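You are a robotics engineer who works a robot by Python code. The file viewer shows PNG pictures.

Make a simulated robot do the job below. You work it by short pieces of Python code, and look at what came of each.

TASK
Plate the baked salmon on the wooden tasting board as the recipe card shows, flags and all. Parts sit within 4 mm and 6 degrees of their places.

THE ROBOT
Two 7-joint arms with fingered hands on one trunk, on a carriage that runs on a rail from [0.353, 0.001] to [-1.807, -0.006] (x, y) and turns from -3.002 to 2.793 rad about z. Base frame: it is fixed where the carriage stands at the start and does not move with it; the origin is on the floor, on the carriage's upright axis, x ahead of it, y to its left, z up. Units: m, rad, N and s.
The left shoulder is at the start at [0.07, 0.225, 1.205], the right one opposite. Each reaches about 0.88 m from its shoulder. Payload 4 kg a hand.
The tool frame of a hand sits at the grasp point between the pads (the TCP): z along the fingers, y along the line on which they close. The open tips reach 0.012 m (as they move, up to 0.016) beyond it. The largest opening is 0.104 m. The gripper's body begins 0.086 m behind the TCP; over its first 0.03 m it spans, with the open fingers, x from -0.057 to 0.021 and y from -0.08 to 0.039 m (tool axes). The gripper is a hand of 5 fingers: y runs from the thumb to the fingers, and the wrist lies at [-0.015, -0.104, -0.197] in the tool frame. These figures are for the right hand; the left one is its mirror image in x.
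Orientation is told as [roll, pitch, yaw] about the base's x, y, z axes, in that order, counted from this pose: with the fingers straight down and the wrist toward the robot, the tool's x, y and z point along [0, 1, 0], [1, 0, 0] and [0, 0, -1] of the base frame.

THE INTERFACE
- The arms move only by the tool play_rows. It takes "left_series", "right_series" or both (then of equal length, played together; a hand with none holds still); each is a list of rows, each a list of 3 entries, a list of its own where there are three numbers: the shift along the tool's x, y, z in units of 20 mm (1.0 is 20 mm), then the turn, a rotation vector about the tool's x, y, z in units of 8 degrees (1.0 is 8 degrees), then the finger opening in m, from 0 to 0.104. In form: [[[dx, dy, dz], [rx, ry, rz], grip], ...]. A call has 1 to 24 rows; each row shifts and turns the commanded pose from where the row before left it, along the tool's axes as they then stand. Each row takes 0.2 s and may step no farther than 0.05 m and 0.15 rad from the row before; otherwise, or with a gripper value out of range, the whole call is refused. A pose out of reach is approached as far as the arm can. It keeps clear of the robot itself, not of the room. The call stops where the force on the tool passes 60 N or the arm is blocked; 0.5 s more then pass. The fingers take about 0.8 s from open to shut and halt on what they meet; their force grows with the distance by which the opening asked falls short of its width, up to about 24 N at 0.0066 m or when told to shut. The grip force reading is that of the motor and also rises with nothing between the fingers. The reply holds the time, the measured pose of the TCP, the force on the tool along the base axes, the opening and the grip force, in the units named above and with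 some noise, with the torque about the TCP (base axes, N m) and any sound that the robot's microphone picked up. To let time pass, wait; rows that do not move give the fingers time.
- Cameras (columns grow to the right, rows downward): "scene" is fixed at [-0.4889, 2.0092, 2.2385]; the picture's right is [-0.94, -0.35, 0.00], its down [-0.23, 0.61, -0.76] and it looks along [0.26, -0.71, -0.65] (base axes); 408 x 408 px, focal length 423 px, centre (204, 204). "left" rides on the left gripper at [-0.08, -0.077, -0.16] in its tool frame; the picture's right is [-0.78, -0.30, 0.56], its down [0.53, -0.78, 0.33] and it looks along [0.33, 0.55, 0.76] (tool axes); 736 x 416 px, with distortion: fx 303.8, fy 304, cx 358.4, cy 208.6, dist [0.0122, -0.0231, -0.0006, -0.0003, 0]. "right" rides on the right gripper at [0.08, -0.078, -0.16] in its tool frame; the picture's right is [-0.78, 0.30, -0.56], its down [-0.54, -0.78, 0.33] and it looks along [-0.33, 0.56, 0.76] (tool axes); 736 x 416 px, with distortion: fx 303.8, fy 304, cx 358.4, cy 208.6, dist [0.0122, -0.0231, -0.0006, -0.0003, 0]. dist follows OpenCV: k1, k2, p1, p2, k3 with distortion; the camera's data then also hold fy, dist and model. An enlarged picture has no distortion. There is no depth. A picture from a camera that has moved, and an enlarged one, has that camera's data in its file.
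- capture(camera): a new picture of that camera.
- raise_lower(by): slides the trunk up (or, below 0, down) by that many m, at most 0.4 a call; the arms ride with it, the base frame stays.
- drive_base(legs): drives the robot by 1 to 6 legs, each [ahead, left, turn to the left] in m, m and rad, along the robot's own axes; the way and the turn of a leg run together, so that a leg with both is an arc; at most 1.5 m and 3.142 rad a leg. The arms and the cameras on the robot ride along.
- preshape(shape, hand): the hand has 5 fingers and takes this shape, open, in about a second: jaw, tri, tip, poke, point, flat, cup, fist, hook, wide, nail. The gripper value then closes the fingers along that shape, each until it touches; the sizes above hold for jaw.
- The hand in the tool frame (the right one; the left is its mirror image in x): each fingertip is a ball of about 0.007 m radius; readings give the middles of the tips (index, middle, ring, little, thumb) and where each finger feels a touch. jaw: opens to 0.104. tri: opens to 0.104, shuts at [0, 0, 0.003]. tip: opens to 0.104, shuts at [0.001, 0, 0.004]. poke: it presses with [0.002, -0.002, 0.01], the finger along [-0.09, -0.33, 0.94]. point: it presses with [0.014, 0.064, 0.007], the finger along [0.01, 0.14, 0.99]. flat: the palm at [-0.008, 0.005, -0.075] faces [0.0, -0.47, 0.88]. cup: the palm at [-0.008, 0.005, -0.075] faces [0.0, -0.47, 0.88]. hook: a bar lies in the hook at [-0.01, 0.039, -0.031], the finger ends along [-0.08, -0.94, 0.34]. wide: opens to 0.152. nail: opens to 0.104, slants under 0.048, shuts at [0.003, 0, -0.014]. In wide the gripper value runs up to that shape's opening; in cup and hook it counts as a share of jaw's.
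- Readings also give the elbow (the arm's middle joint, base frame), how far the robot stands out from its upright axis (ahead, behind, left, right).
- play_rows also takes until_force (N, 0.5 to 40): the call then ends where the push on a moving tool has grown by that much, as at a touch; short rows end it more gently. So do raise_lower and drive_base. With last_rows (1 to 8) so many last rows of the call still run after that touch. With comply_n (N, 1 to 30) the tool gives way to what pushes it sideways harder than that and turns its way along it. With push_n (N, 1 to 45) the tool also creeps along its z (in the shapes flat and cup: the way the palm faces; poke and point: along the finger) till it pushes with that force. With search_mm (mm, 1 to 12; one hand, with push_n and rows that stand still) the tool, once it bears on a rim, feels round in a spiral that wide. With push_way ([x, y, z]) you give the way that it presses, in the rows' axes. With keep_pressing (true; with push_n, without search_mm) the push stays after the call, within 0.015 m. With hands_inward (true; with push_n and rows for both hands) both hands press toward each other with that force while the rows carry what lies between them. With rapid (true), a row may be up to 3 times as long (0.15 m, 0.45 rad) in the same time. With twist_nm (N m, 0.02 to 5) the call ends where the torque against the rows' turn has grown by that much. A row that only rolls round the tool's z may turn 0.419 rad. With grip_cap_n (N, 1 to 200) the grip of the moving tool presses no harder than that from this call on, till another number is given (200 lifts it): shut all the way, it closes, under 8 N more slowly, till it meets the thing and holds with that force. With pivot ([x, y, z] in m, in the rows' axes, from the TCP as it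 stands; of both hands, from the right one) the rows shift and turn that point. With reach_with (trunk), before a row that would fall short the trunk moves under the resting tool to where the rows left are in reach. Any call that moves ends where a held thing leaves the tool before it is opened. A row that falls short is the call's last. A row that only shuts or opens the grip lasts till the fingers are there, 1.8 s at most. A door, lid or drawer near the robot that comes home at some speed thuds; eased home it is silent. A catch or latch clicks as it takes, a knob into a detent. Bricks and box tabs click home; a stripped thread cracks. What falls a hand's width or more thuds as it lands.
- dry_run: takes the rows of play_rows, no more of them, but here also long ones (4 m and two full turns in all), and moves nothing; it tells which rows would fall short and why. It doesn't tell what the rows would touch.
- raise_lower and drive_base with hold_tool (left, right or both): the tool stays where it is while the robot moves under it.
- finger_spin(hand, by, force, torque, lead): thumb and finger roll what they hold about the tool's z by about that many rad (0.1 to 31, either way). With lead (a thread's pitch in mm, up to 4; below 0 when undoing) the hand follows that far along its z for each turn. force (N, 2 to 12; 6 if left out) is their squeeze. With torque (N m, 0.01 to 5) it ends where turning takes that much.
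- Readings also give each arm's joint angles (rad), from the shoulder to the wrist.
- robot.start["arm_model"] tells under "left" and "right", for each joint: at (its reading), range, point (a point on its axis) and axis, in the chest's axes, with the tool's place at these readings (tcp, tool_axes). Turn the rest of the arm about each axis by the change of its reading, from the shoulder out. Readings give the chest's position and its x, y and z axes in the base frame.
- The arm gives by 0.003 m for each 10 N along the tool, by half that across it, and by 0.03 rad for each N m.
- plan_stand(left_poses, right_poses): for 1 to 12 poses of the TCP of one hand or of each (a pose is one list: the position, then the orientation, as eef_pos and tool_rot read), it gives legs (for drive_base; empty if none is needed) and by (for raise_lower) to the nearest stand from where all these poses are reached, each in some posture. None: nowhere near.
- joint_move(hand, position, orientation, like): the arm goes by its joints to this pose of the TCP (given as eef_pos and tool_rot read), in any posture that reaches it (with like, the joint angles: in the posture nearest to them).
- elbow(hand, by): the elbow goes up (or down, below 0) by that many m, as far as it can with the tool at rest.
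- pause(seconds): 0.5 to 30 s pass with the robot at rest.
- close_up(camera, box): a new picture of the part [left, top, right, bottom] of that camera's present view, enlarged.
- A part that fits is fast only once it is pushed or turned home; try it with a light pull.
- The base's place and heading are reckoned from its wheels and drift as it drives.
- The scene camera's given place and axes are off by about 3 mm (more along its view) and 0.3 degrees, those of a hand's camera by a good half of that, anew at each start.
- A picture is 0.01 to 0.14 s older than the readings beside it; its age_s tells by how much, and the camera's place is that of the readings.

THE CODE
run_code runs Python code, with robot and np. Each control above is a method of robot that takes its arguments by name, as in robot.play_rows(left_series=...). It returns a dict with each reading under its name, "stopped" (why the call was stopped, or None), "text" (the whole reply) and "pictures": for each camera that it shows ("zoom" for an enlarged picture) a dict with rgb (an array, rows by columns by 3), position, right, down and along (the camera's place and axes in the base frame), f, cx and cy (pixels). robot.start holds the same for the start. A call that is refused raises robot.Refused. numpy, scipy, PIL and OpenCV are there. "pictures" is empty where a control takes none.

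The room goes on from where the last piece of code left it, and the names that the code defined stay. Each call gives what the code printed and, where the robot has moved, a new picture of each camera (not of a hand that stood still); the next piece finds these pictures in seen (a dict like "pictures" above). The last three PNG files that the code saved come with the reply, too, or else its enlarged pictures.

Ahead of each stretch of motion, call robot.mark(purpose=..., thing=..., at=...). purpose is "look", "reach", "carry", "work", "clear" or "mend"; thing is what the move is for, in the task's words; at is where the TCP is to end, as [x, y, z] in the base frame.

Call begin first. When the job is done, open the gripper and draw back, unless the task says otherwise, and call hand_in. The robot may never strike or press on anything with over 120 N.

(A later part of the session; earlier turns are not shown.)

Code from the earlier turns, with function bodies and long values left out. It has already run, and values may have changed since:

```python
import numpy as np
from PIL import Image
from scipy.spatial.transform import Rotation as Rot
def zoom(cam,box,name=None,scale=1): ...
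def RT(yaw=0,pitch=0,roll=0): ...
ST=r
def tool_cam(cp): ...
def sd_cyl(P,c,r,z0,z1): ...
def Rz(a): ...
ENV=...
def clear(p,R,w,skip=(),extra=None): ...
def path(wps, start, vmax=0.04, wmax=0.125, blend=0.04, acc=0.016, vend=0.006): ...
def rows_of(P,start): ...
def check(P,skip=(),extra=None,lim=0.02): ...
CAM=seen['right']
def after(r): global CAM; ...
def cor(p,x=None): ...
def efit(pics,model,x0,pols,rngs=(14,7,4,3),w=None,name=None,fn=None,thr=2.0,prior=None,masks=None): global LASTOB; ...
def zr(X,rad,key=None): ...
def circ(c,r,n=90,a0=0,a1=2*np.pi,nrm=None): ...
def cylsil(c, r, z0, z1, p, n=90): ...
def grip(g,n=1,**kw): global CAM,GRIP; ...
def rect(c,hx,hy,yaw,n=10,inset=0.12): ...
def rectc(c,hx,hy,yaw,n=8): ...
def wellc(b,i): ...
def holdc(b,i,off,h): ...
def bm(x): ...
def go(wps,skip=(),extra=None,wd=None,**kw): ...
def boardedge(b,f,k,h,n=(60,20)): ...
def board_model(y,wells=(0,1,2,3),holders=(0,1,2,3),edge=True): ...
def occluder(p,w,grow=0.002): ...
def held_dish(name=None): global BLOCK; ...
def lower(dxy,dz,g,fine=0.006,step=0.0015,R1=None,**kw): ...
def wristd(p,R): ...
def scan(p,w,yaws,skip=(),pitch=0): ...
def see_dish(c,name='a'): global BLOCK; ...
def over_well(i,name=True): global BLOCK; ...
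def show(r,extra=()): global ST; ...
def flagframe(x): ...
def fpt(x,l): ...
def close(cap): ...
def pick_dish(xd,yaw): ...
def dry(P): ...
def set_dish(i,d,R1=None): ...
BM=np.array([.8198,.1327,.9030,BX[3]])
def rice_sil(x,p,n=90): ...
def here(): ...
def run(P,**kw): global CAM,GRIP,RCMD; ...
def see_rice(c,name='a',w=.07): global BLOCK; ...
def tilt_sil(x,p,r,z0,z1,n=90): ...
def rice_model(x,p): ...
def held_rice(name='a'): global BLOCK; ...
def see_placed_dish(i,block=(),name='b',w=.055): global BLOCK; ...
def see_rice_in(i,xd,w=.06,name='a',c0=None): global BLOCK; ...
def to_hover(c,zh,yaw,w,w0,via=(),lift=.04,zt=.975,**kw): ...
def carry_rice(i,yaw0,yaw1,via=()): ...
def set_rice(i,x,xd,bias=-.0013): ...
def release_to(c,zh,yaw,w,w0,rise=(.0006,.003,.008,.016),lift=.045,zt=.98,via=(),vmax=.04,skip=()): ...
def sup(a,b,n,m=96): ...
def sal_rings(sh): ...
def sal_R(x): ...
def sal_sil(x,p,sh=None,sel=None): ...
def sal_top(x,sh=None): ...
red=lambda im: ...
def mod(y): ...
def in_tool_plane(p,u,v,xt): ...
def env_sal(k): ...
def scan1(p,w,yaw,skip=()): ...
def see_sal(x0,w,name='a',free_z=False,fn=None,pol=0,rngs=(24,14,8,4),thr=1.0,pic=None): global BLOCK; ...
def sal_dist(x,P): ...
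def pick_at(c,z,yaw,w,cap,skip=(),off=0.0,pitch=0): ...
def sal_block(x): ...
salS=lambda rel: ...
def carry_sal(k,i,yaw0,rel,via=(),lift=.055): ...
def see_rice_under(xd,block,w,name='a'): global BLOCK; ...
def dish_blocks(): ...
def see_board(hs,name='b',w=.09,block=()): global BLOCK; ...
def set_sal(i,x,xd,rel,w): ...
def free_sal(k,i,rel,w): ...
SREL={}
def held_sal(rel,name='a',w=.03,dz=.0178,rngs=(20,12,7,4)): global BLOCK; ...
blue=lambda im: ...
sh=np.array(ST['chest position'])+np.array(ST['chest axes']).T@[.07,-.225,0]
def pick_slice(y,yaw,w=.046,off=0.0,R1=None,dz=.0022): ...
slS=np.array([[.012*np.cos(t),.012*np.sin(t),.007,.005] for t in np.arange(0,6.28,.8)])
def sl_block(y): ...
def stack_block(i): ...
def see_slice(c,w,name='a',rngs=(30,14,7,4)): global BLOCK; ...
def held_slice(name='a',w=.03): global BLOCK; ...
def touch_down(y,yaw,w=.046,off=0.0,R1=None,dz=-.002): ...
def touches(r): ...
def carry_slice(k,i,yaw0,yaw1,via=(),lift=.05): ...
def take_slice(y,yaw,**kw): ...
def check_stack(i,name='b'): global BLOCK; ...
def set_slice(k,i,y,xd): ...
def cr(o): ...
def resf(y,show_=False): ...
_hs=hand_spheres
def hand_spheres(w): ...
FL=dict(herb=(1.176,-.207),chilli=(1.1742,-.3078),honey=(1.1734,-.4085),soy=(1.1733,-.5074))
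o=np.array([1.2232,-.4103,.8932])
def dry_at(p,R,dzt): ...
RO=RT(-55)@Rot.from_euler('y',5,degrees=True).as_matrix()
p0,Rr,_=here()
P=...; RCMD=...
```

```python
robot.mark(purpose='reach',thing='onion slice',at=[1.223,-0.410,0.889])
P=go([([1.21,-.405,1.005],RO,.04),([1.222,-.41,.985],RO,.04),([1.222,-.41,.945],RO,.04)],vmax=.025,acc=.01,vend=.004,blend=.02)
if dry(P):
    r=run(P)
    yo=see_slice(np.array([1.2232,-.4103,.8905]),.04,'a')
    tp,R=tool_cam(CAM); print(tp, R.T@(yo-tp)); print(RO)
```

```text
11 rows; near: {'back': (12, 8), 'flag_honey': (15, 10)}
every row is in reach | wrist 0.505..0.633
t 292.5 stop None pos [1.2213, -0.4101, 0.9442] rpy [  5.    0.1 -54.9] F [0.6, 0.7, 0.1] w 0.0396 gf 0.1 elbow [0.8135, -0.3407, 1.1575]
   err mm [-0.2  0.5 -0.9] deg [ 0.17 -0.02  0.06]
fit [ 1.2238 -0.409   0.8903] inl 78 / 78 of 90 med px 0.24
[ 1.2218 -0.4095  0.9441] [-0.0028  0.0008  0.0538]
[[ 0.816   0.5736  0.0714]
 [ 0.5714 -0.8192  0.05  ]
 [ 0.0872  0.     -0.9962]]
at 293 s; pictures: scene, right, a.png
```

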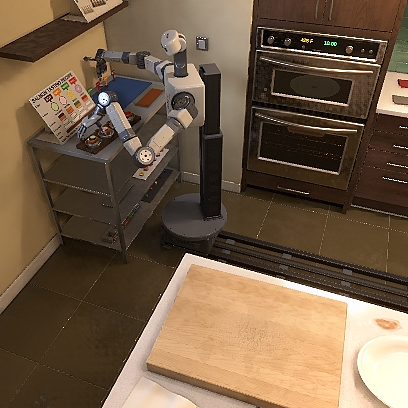

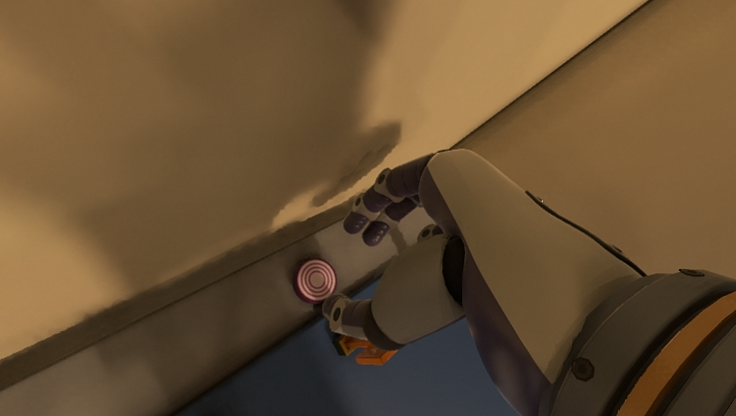

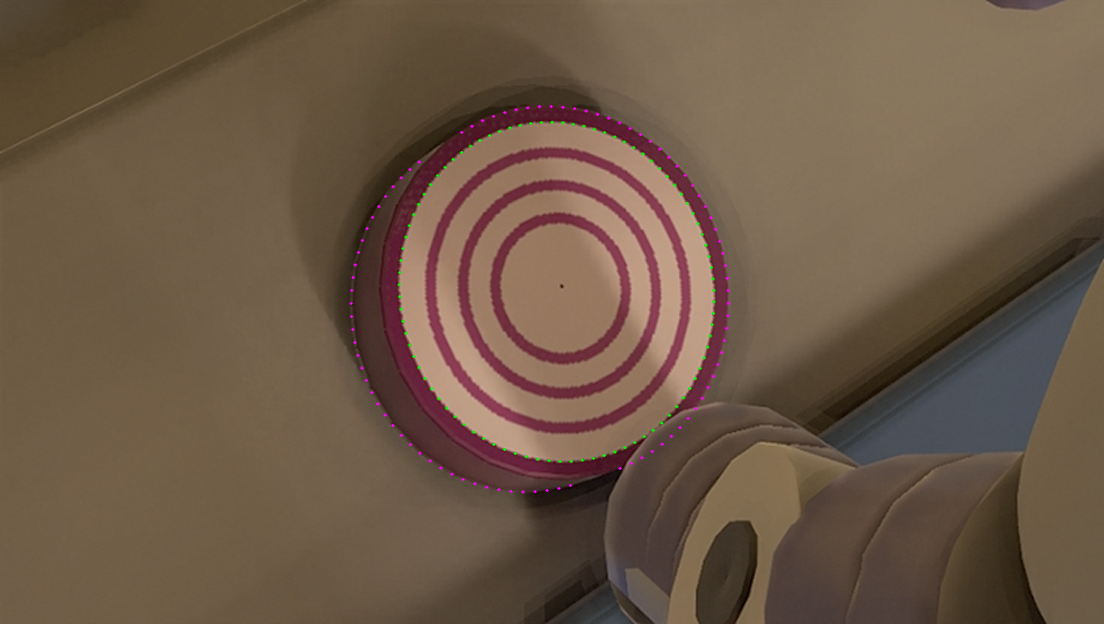

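```python
ENV['oni']=('cyl',(yo[0],yo[1]),.017,.8815,.8905)
q=yo+[0,0,-.002]
for z in (.92,.906,.895,.8915):
    d=clear(np.r_[q[:2],z],RO,.04); print(z,{k:round(v*1000,1) for k,v in d.items() if v<.012})
p0=here()[0]
r=lower((q-p0)[:2],.906-p0[2],.04,R1=RO,fine=.004,step=.002)
yo2=see_slice(yo,.04,'a'); tp,R=tool_cam(CAM); print(tp,yo2-tp)
ft=np.array(r['right_fingertips'])[[0,1,4]]; W_=tp+ft@R.T; print(W_, 'radial gap mm',(np.linalg.norm(W_[:,:2]-yo2[:2],axis=1)-.017-.007)*1000)
```

```text
0.92 {'back': np.float64(10.4), 'flag_honey': np.float64(2.5)}
0.906 {'back': np.float64(10.4), 'mat': np.float64(8.1), 'flag_honey': np.float64(2.5), 'oni': np.float64(8.3)}
0.895 {'table': np.float64(1.4), 'back': np.float64(10.4), 'mat': np.float64(3.0), 'flag_honey': np.float64(2.6), 'oni': np.float64(3.3)}
0.8915 {'table': np.float64(-2.1), 'back': np.float64(10.4), 'mat': np.float64(2.4), 'flag_honey': np.float64(3.7), 'oni': np.float64(3.2)}
t 294.6 stop None pos [1.2237, -0.4088, 0.9074] rpy [  5.2   0.1 -55. ] F [0.4, -0.7, -0.6] w 0.0396 gf 0.1 elbow [0.8188, -0.3309, 1.145]
   err mm [ 0.4 -0.6  1.1] deg [0.14 0.02 0.01]
fit [ 1.2241 -0.4096  0.8902] inl 81 / 81 of 90 med px 0.23
[ 1.2242 -0.4096  0.9071] [-0.     -0.0001 -0.0169]
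[[ 1.2474 -0.4259  0.9039]
 [ 1.2331 -0.4365  0.9026]
 [ 1.2081 -0.3862  0.9042]] radial gap mm [4.3843 4.3341 4.3449]
at 295 s; pictures: scene, right, a.png
```

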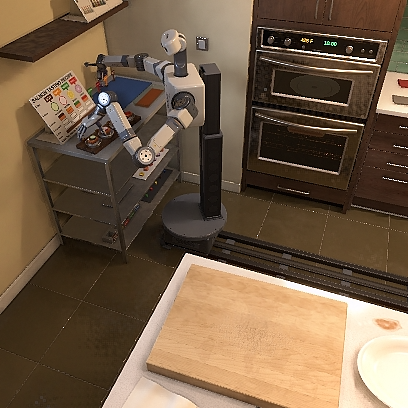

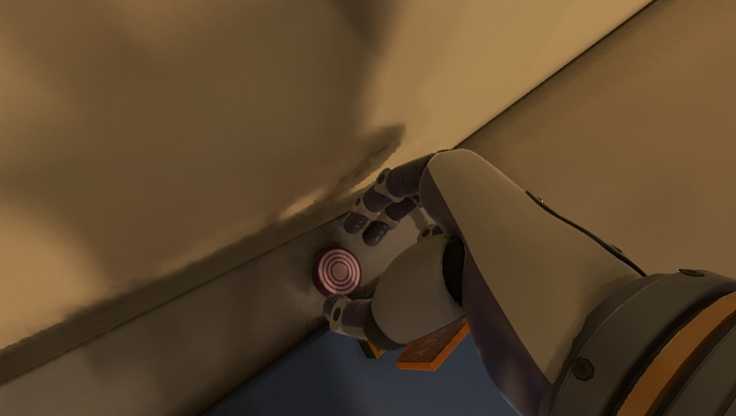

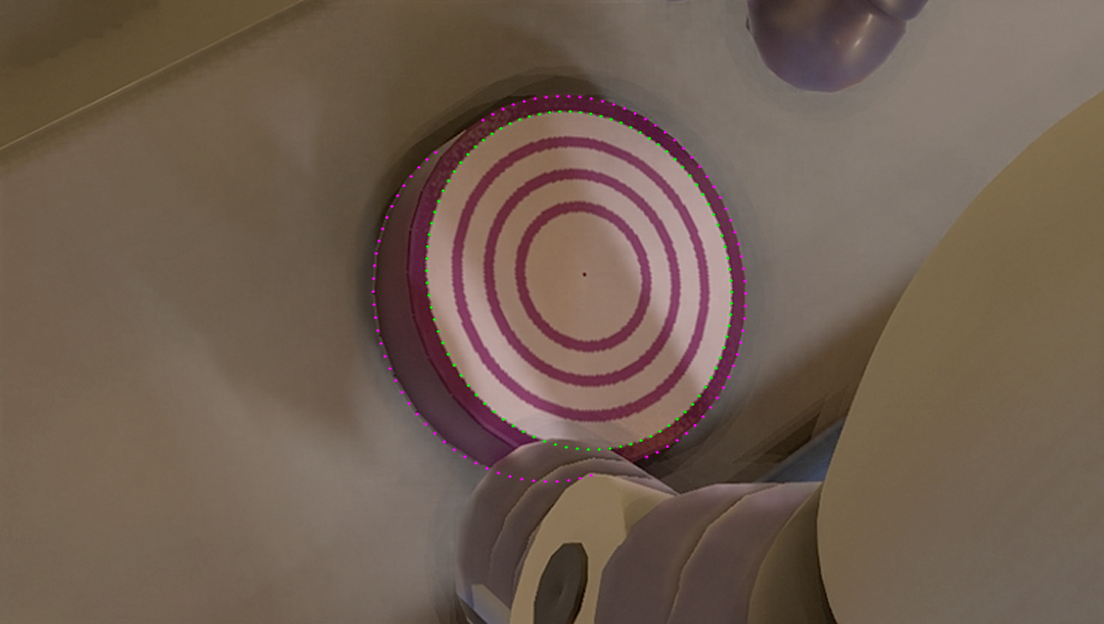

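```python
for ln in (0,1.5,3,4,5):
    R_=RT(-55)@Rot.from_rotvec([0,np.radians(ln),0]).as_matrix()
    if R_[2,0]<0: R_=RT(-55)@Rot.from_rotvec([0,-np.radians(ln),0]).as_matrix()
    for z in (.90,.8925):
        p_=np.r_[yo2[:2],z]; d=clear(p_,R_,.04); print(ln,z,{k:round(float(v)*1000,1) for k,v in d.items() if v<.012},'wrist %.3f'%wristd(p_,R_), ((p_+ft@R_.T)[:,2]-.8815).round(4))
```

```text
0 0.9 {'table': 7.0, 'back': 2.0, 'mat': 4.3, 'flag_honey': 5.5, 'oni': 4.5} wrist 0.650 [0.0146 0.0148 0.0156]
0 0.8925 {'table': -0.5, 'back': 2.0, 'mat': 2.5, 'flag_honey': 5.5, 'oni': 2.4} wrist 0.651 [0.0071 0.0073 0.0081]
1.5 0.9 {'table': 6.9, 'back': 5.7, 'mat': 4.5, 'flag_honey': 4.7, 'oni': 4.5} wrist 0.647 [0.0148 0.0146 0.0156]
1.5 0.8925 {'table': -0.6, 'back': 5.7, 'mat': 2.6, 'flag_honey': 4.8, 'oni': 2.4} wrist 0.648 [0.0073 0.0071 0.0081]
3 0.9 {'table': 6.7, 'back': 9.1, 'mat': 4.6, 'flag_honey': 3.9, 'oni': 4.5} wrist 0.644 [0.0151 0.0144 0.0156]
3 0.8925 {'table': -0.8, 'back': 9.1, 'mat': 2.7, 'flag_honey': 4.2, 'oni': 2.4} wrist 0.645 [0.0076 0.0069 0.0081]
4 0.9 {'table': 6.6, 'back': 9.6, 'mat': 4.7, 'flag_honey': 3.5, 'oni': 4.5} wrist 0.642 [0.0153 0.0142 0.0156]
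4 0.8925 {'table': -0.9, 'back': 9.6, 'mat': 2.7, 'flag_honey': 3.9, 'oni': 2.4} wrist 0.643 [0.0078 0.0067 0.0081]
5 0.9 {'table': 6.4, 'back': 10.1, 'mat': 4.8, 'flag_honey': 3.0, 'oni': 4.5} wrist 0.640 [0.0154 0.0141 0.0156]
5 0.8925 {'table': -1.1, 'back': 10.1, 'mat': 2.8, 'flag_honey': 3.8, 'oni': 2.4} wrist 0.641 [0.0079 0.0066 0.0081]
at 295 s; pictures: none, as the robot has not moved
```

```python
def leanR(yaw,ln,tx=0):
    R_=RT(yaw)@Rot.from_rotvec([0,np.radians(ln),0]).as_matrix()
    if R_[2,0]*ln<0: R_=RT(yaw)@Rot.from_rotvec([0,-np.radians(ln),0]).as_matrix()
    A=R_@Rot.from_rotvec([np.radians(tx),0,0]).as_matrix()
    if A[2,1]*tx<0: A=R_@Rot.from_rotvec([-np.radians(tx),0,0]).as_matrix()
    return A
RO2=leanR(-55,3.5,.7); p_=np.r_[yo2[:2],.8925]
print({k:round(float(v)*1000,1) for k,v in clear(p_,RO2,.04).items() if v<.012},wristd(p_,RO2),((p_+ft@RO2.T)[:,2]-.8815).round(4))
r,h=touch_down(yo2,-55,w=.04,off=.001,R1=RO2)
y2=see_slice(yo2,.04,'a'); tp,R=tool_cam(CAM); t=R.T@(y2-tp); print('slice in tool',t, touches(r))
```

```text
{'table': -1.0, 'back': 9.6, 'mat': 2.8, 'flag_honey': 3.6, 'oni': 2.4} 0.6427034400700898 [0.008  0.0071 0.0078]
t 296.5 stop stopped in row 7 (right hand): the force on the tool changed by as much as  pos [1.2241, -0.4102, 0.8927] rpy [  3.6  -0.6 -54.8] F [0.3, -0.3, 0.7] w 0.0392 gf 0.1 elbow [0.8238, -0.3221, 1.1414]
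   err mm [ 0.3 -0.1  4.1] deg [0.14 0.06 0.11]
   tool over top (hover frame) 0.002095434041247124
fit [ 1.2243 -0.4089  0.8899] inl 90 / 90 of 90 med px 0.23
slice in tool [ 0.0003 -0.0007  0.0024] []
at 297 s; pictures: scene, right, a.png
```

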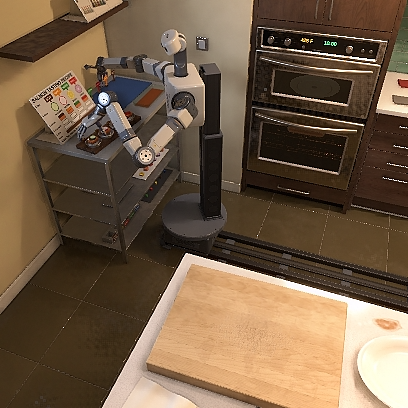

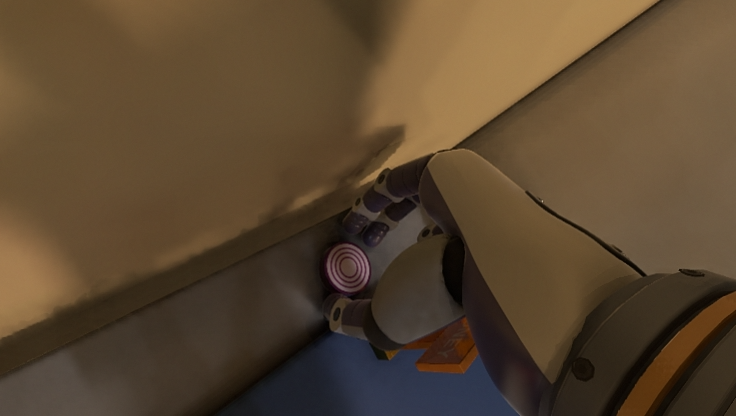

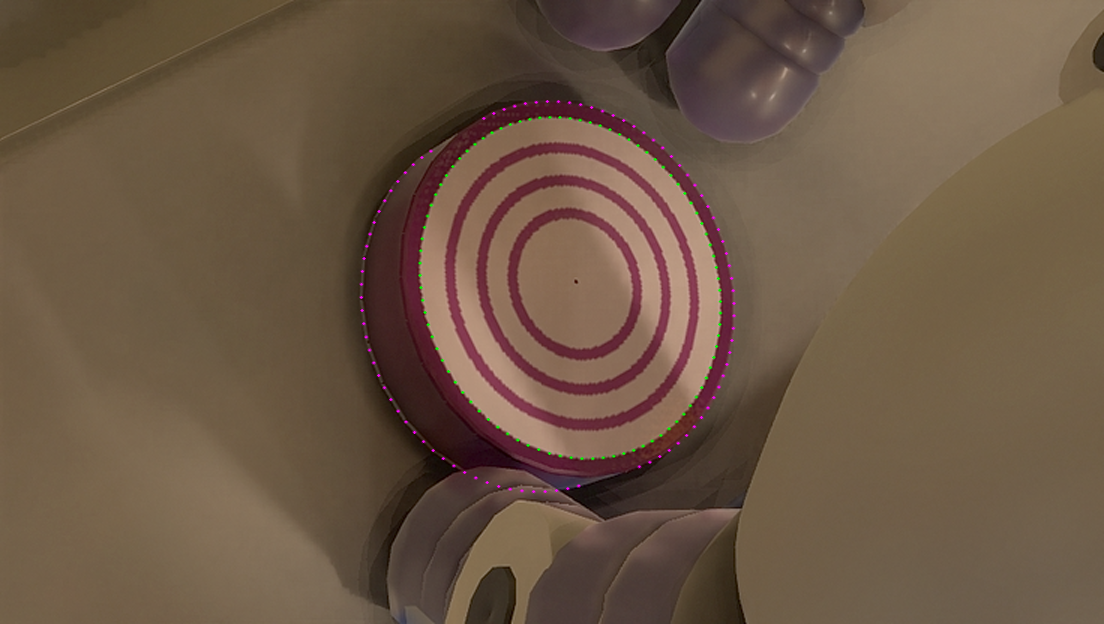

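```python
r=close(4); T_=touches(r); print(T_); yh=held_slice('c')
```

```text
t 297.9 stop None pos [1.2241, -0.4102, 0.8926] rpy [  3.6  -0.6 -55. ] F [0.0, -0.1, 0.4] w 0.0293 gf 4.3 elbow [0.8238, -0.3221, 1.1414]
    right_mean force: [0.13, 0.11, 0.31]
    right_fingertips: [[0.0072, 0.0212, 0.004], [-0.0093, 0.0199, 0.0041], [-0.0249, -0.0064, -0.0599], [-0.0351, -0.0085, -0.0661], [-0.0006, -0.0228, 0.0031]]
    right_touch: [[0.0051, 0.0158, 0.0038], [-0.0062, 0.0152, 0.0041], -, -, [0.0012, -0.0173, 0.0021]]
[[0.0051, 0.0158, 0.0038], [-0.0062, 0.0152, 0.0041], [0.0012, -0.0173, 0.0021]]
fit [ 1.2258 -0.4099  0.8902] inl 75 / 76 of 90 med px 0.22
fit [ 1.2258 -0.41    0.8901  0.0081 -0.001 ] inl 76 / 76 of 90 med px 0.18
slice in tool [0.0008 0.001  0.0021] tilt [ 0.5 -0.1]
at 298 s; pictures: scene, right, c.png
```

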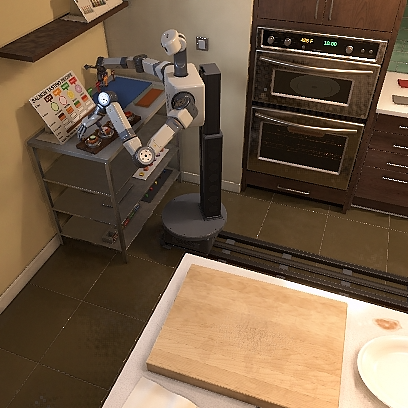

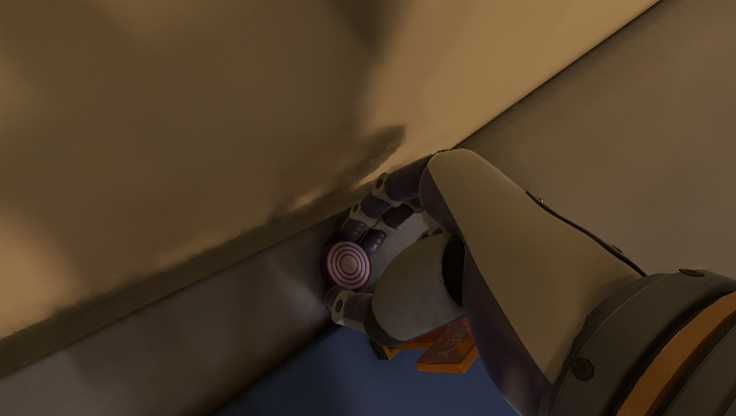

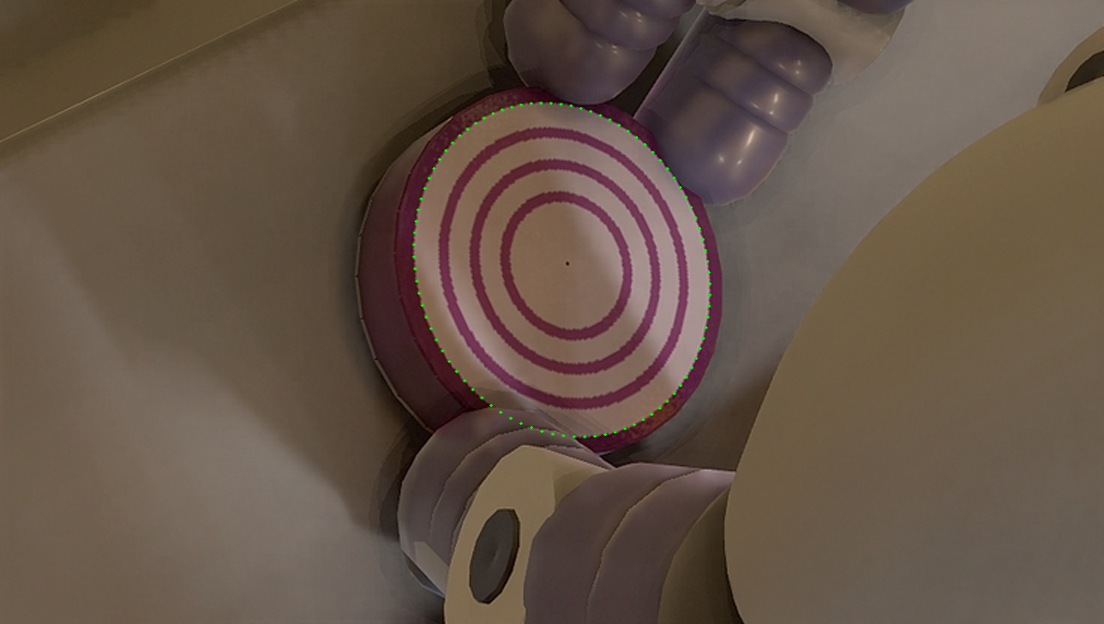

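```python
robot.mark(purpose='carry',thing='onion slice',at=[0.797,-0.031,0.955])
ENV.pop('oni',None)
p0,Rr,_=here(); P=[(p0+[0,0,z],Rr,0) for z in(.003,.009)]
RP=Rz(np.radians(25))@RO2 if abs(Rz(np.radians(90))[0,0])<.01 else Rz(25)@RO2
print(RP)
P+=path([(np.r_[p0[:2],.975],RO2,0),([1.215,-.405,1.005],RO2,0),([1.15,-.36,1.012],RO2,0),([.99,-.235,1.012],RP,0)],P[-1],vmax=.035,acc=.01,wmax=.12,blend=.02)
check([(a,b,.03) for a,b,g in P],extra=slS)
if dry(P):
    r=run(P); print(touches(r)); yh=held_slice('c')
```

```text
[[ 0.4991  0.8656  0.0411]
 [ 0.8644 -0.5006  0.0468]
 [ 0.061   0.0122 -0.9981]]
17 rows; near: {'table': (1, 0), 'back': (10, 0), 'mat': (6, 0), 'flag_honey': (4, 2), 'stem_honey': (14, 0)}
every row is in reach | wrist 0.354..0.643
t 301.8 stop None pos [0.9896, -0.235, 1.0118] rpy [  3.3  -1.1 -30.2] F [0.1, -0.2, 1.2] w 0.028 gf 3.4 elbow [0.6849, -0.4525, 1.2036]
    right_touch: [[0.0078, 0.0167, 0.0048], [-0.0061, 0.0155, 0.004], -, -, [0.001, -0.0166, 0.0033]]
   err mm [-0.2  0.7 -0.5] deg [-0.24 -0.17 -0.11]
[[0.0078, 0.0167, 0.0048], [-0.0061, 0.0155, 0.004], [0.001, -0.0166, 0.0033]]
fit [ 0.9908 -0.2329  1.0106] inl 70 / 77 of 90 med px 0.71
fit [ 0.9912 -0.2337  1.0091  0.0227  0.0322] inl 75 / 75 of 90 med px 0.12
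slice in tool [0.0011 0.0009 0.0024] tilt [1.3 1.8]
at 302 s; pictures: scene, right, c.png
```

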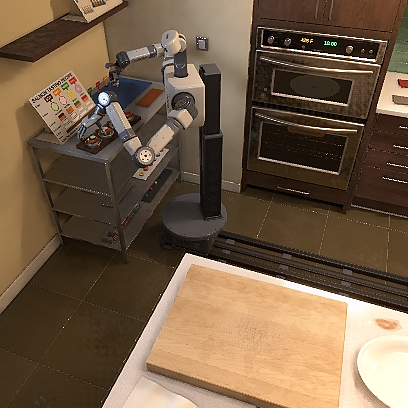

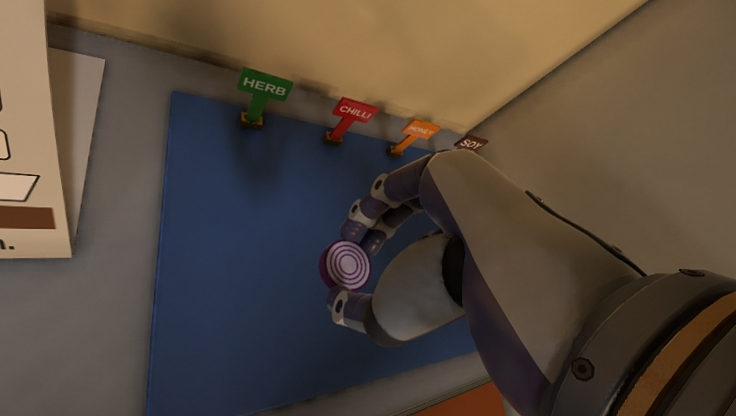

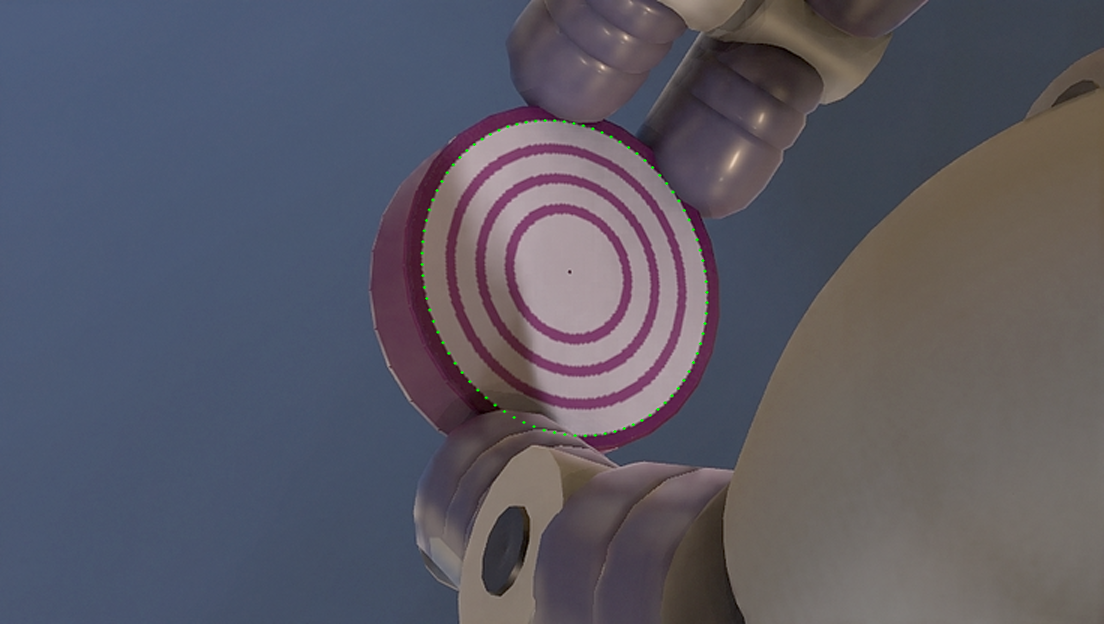

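```python
r=robot.raise_lower(by=0.12,hold_tool='right'); after(r); print(r['text'][-700:])
yh=held_slice('c')
```

```text
t 304.1 stop None pos [0.9893, -0.2358, 1.0114] rpy [  3.3  -1.  -30.2] F [0.5, 0.2, -0.9] w 0.0281 gf 4.3 elbow [0.7022, -0.4432, 1.3174]
    right_touch: [[0.0064, 0.0158, 0.0055], [-0.0059, 0.0152, 0.0047], -, -, [0.0008, -0.017, 0.0033]]
, 0.01]
right_gripper_width: 0.0281
right_grip_force: 4.3
right_shape: tri
right_fingertips: [[0.0085, 0.0208, 0.0042], [-0.0091, 0.0198, 0.0048], [-0.0252, -0.0063, -0.0622], [-0.0374, -0.0062, -0.0679], [-0.0006, -0.0228, 0.0031]]
right_touch: [[0.0064, 0.0158, 0.0055], [-0.0059, 0.0152, 0.0047], -, -, [0.0008, -0.017, 0.0033]]
right_joint angles: [1.232, 1.712, -1.613, 2.089, 0.71, -1.222, 1.791]
right_elbow: [0.7022, -0.4432, 1.3174]
trunk travel left (down, up): [-0.804, 0.136]
robot x, y, heading: [0.3497, 0.0041, 0.596]
stands out: [0.627, 2.051, 1.424, 0.627]
chest position: [0.3526, 0.001, 1.3094]
chest axes: [[0.8305, 0.5571, 0.0001], [-0.5571, 0.8305, 0.0001], [0.0, -0.0001, 1.0]]
fit [ 0.9931 -0.234   1.0075] inl 72 / 73 of 90 med px 0.37
fit [ 0.993  -0.2335  1.0083  0.0081 -0.0137] inl 73 / 74 of 90 med px 0.17
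slice in tool [0.0009 0.0011 0.0025] tilt [ 0.5 -0.8]
at 304 s; pictures: scene, left, c.png
```

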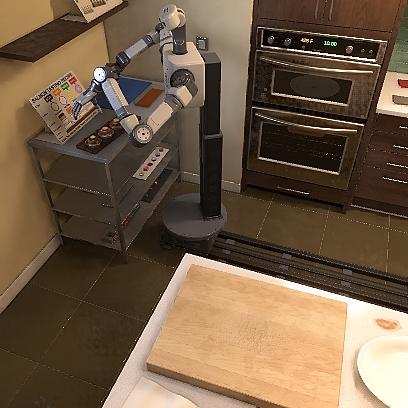

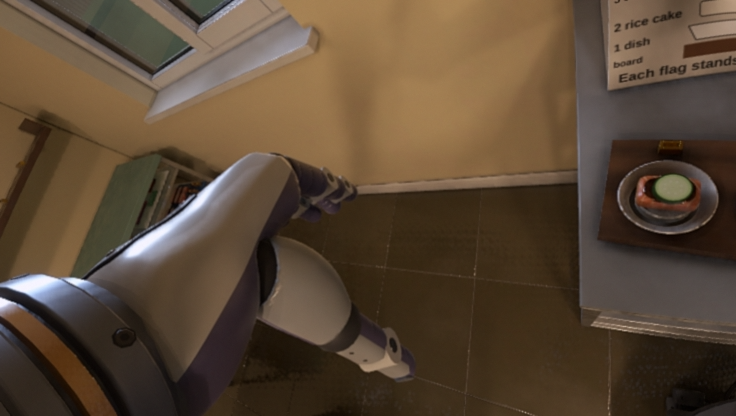

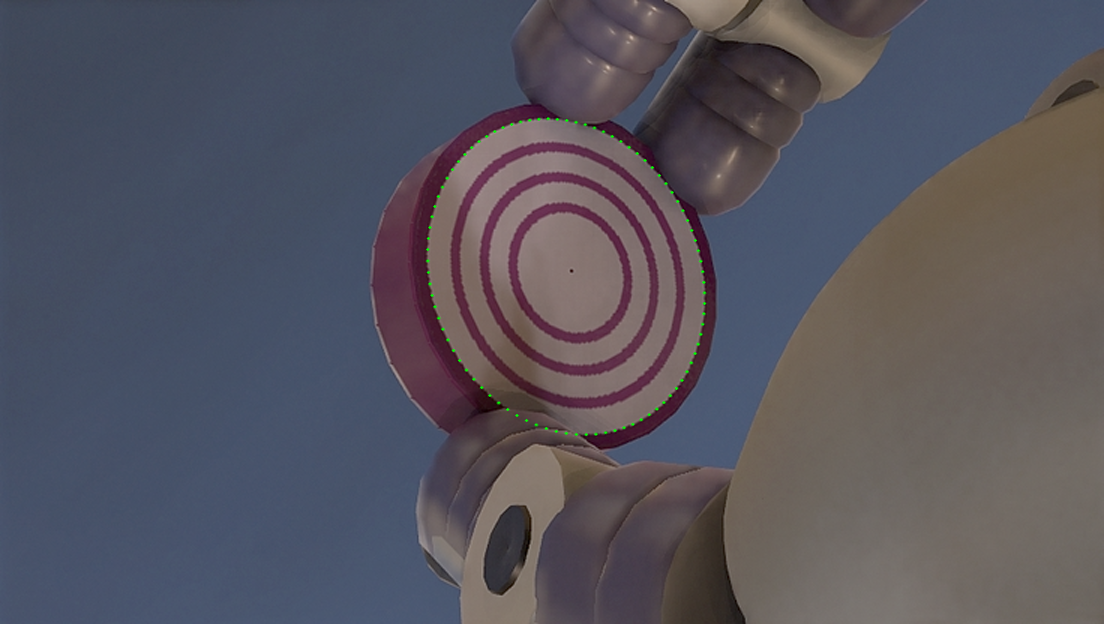

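```python
print(ST['chest position'])
q=wellc(BM,3)
P=go([([q[0],q[1],.995],RP,0),([q[0],q[1],.973],RP,0)],extra=slS,wd=.03,vmax=.035,acc=.012,wmax=.12)
if dry(P):
    r=run(P); y=held_slice('c'); xd=see_placed_dish(3,sl_block(y)+stack_block(3),w=.03); print(y[:3]-xd, SREL[3])
```

```text
[0.3526, 0.001, 1.3094]
12 rows; near: {'P3': (17, 11)}
every row is in reach | wrist 0.245..0.364
t 306.9 stop None pos [0.7957, -0.0323, 0.9743] rpy [  3.3  -1.  -30.2] F [-0.8, -0.5, 0.7] w 0.0281 gf 3.6 elbow [0.8398, -0.2805, 1.2203]
    right_touch: [[0.0061, 0.0164, 0.0049], [-0.0051, 0.0144, 0.0039], -, -, [0.0018, -0.0164, 0.0041]]
   err mm [-2.  -0.5  0.6] deg [-0.34 -0.18 -0.14]
fit [ 0.7961 -0.0303  0.9712] inl 74 / 74 of 90 med px 0.24
fit [ 0.7961 -0.0304  0.971   0.0089  0.0046] inl 73 / 73 of 90 med px 0.05
slice in tool [0.0012 0.0007 0.0027] tilt [0.5 0.3]
fit [ 0.7961 -0.0311  0.9212] inl 78 / 78 of 120 med px 0.01
[0.0001 0.0006 0.0498] [-0.0003 -0.0006]
at 307 s; pictures: scene, right, c.png, b.png
```

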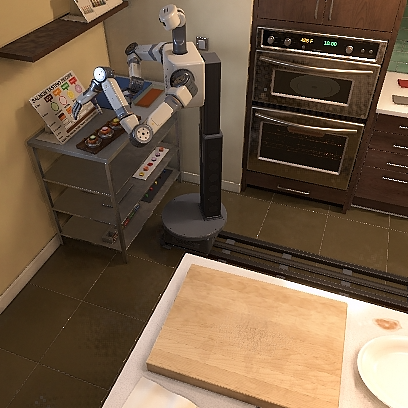

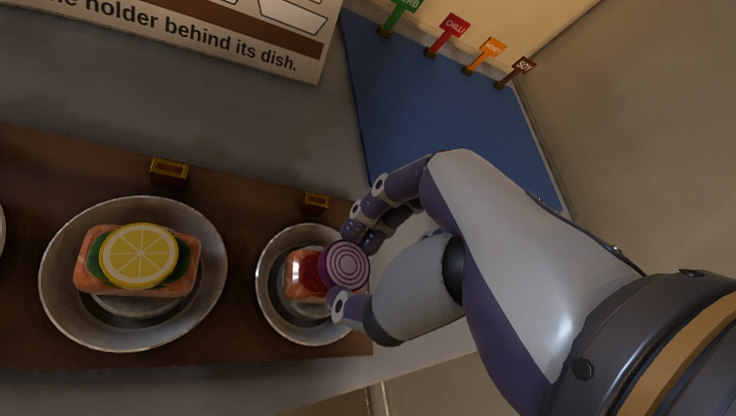

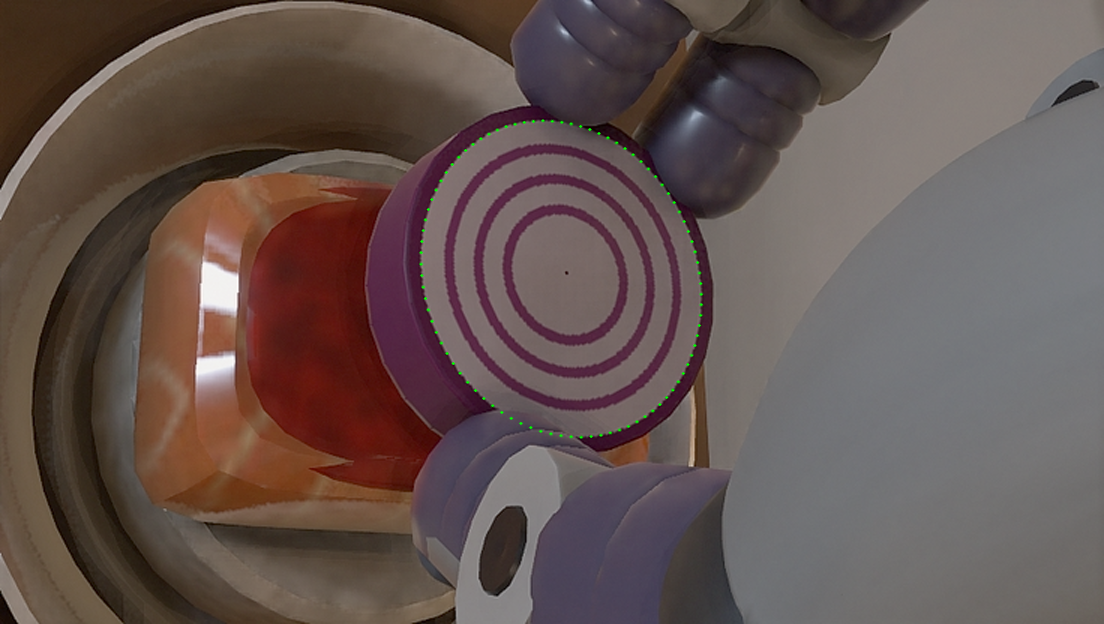

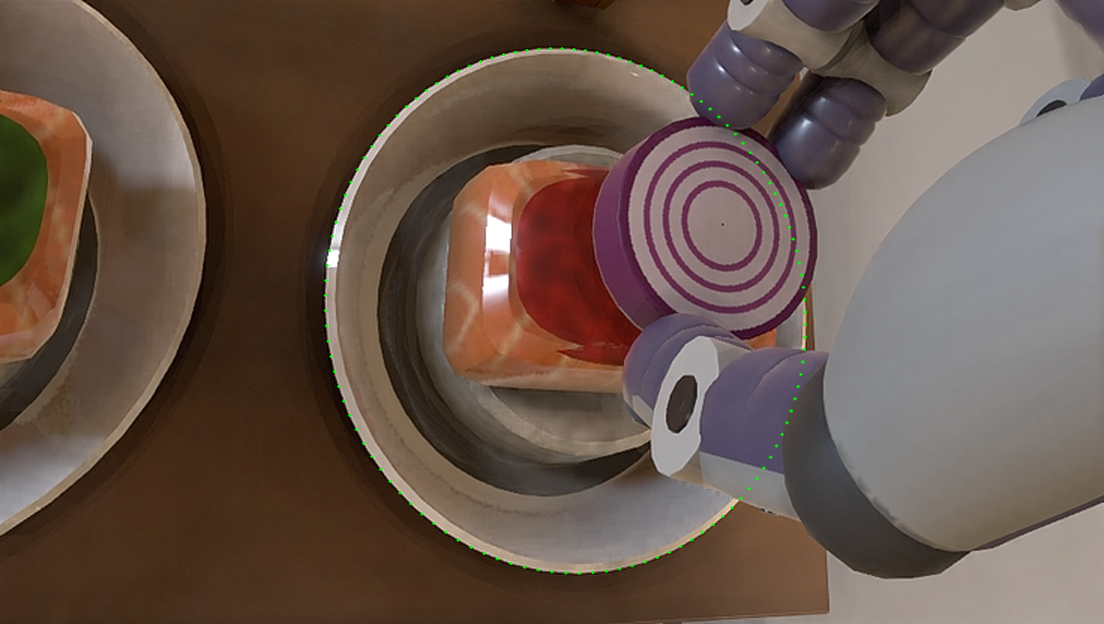

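```python
print(set_slice('onion',3,y[:3],xd))
```

```text
t 309.4 stop stopped in row 8 (right hand): the force on the tool changed by as much as  pos [0.7953, -0.0328, 0.9518] rpy [  3.3  -1.  -30.2] F [-0.4, 0.3, 0.1] w 0.028 gf 3.9 elbow [0.8348, -0.2767, 1.2125]
    right_touch: [[0.007, 0.0155, 0.0048], [-0.0063, 0.0148, 0.0034], -, -, [0.0003, -0.0169, 0.0039]]
   err mm [ 0.4 -0.1  0.9] deg [-0.21 -0.07 -0.03]
fit [ 0.796  -0.0318  0.9502] inl 74 / 74 of 90 med px 0.04
fit [ 0.796  -0.0318  0.9502  0.0011 -0.0011] inl 75 / 75 of 90 med px 0.02
slice in tool [0.0012 0.0006 0.0023] tilt [ 0.1 -0.1]
fit [ 0.7963 -0.0314  0.9209] inl 73 / 73 of 120 med px 0.02
off aim mm [-0.   0.2] top - rim 0.029383354903597003
t 311.1 stop None pos [0.7953, -0.0328, 0.9516] rpy [  3.3  -1.  -30.2] F [-0.3, -0.3, 0.3] w 0.0465 gf 0.1 elbow [0.8348, -0.2767, 1.2125]
    right_mean force: [-0.08, -0.06, 0.01]
    right_fingertips: [[0.0093, 0.0303, 0.004], [-0.0088, 0.0292, 0.0039], [-0.0249, -0.0063, -0.0567], [-0.0372, -0.0078, -0.0635], [0.0002, -0.0312, 0.0025]]
fit [ 0.7962 -0.0319  0.9502] inl 90 / 90 of 90 med px 0.20
fit [ 0.7962 -0.0318  0.9502  0.0027 -0.0004] inl 90 / 90 of 90 med px 0.05
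slice in tool [0.0012 0.0006 0.0021] tilt [ 0.2 -0. ]
fit [ 0.7964 -0.0314  0.9209] inl 69 / 69 of 120 med px 0.23
released: slice - salmon mm [0.1 0.1] top - rim 0.029320498009456797
True
at 311 s; pictures: scene, right, a.png, c.png
```

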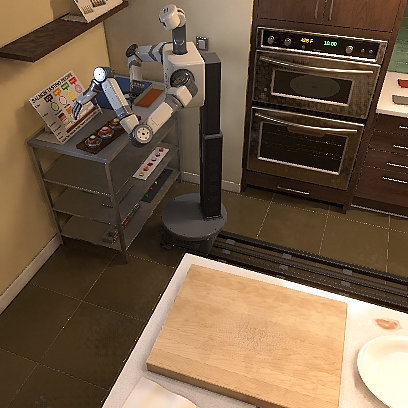

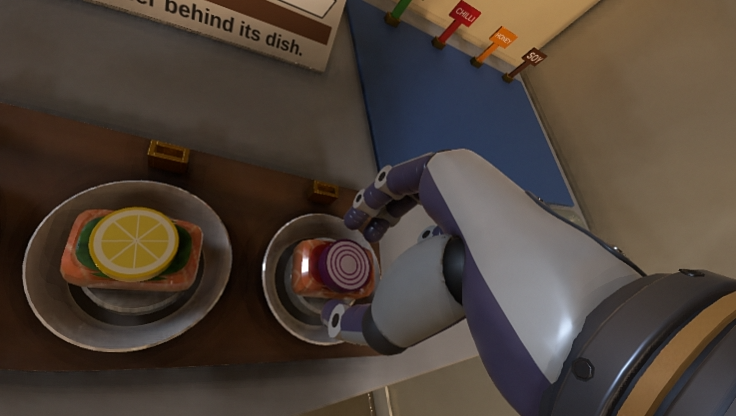

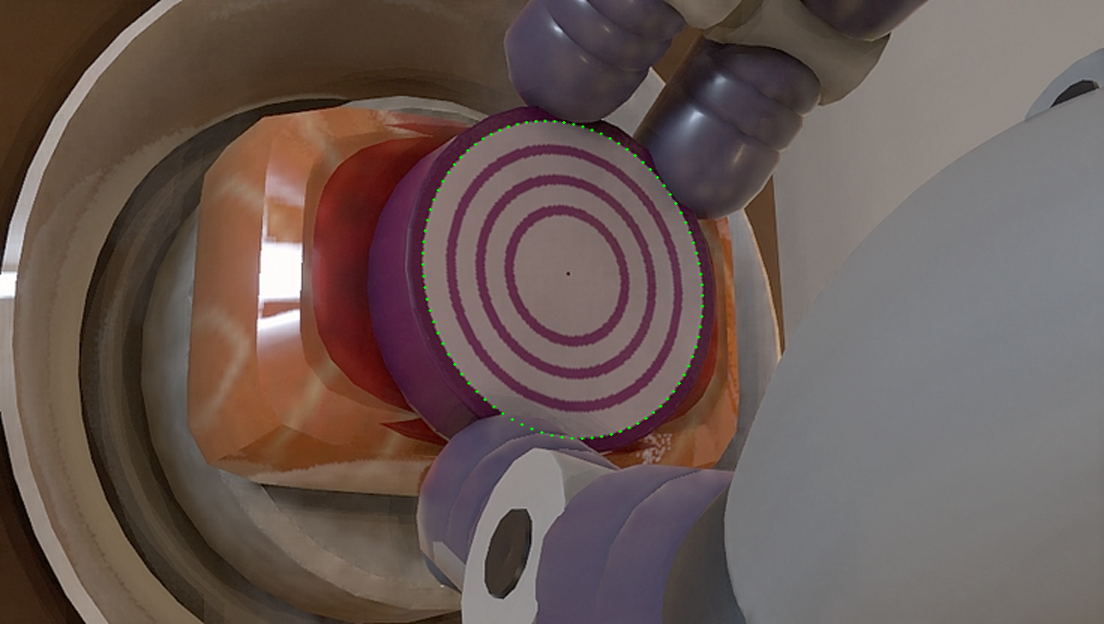

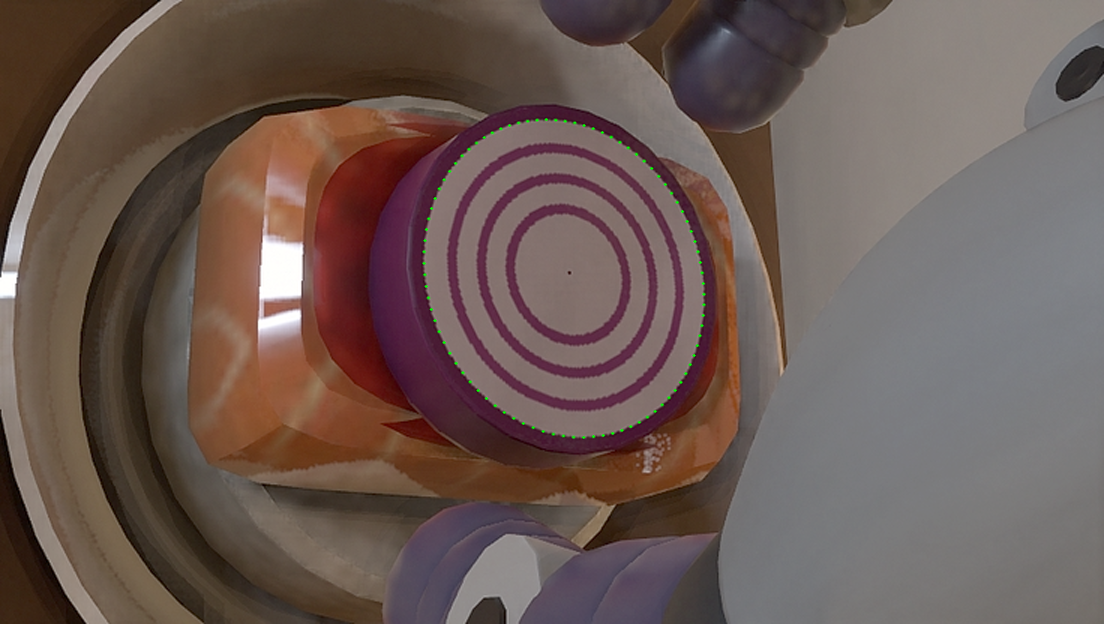

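```python
for i,nm in ((2,'a'),(3,'b')):
    c=holdc(BM,i,.07,.016); p=zr(c,.018,'h%d'%i); Image.fromarray(p['rgb']).resize((1104,624),Image.LANCZOS).save(nm+'.png'); print(c,p['f'])
```

```text
[0.8814 0.0685 0.919 ] 2591.0
[ 0.8661 -0.0405  0.919 ] 3151.8
at 311 s; pictures: a.png, b.png
```

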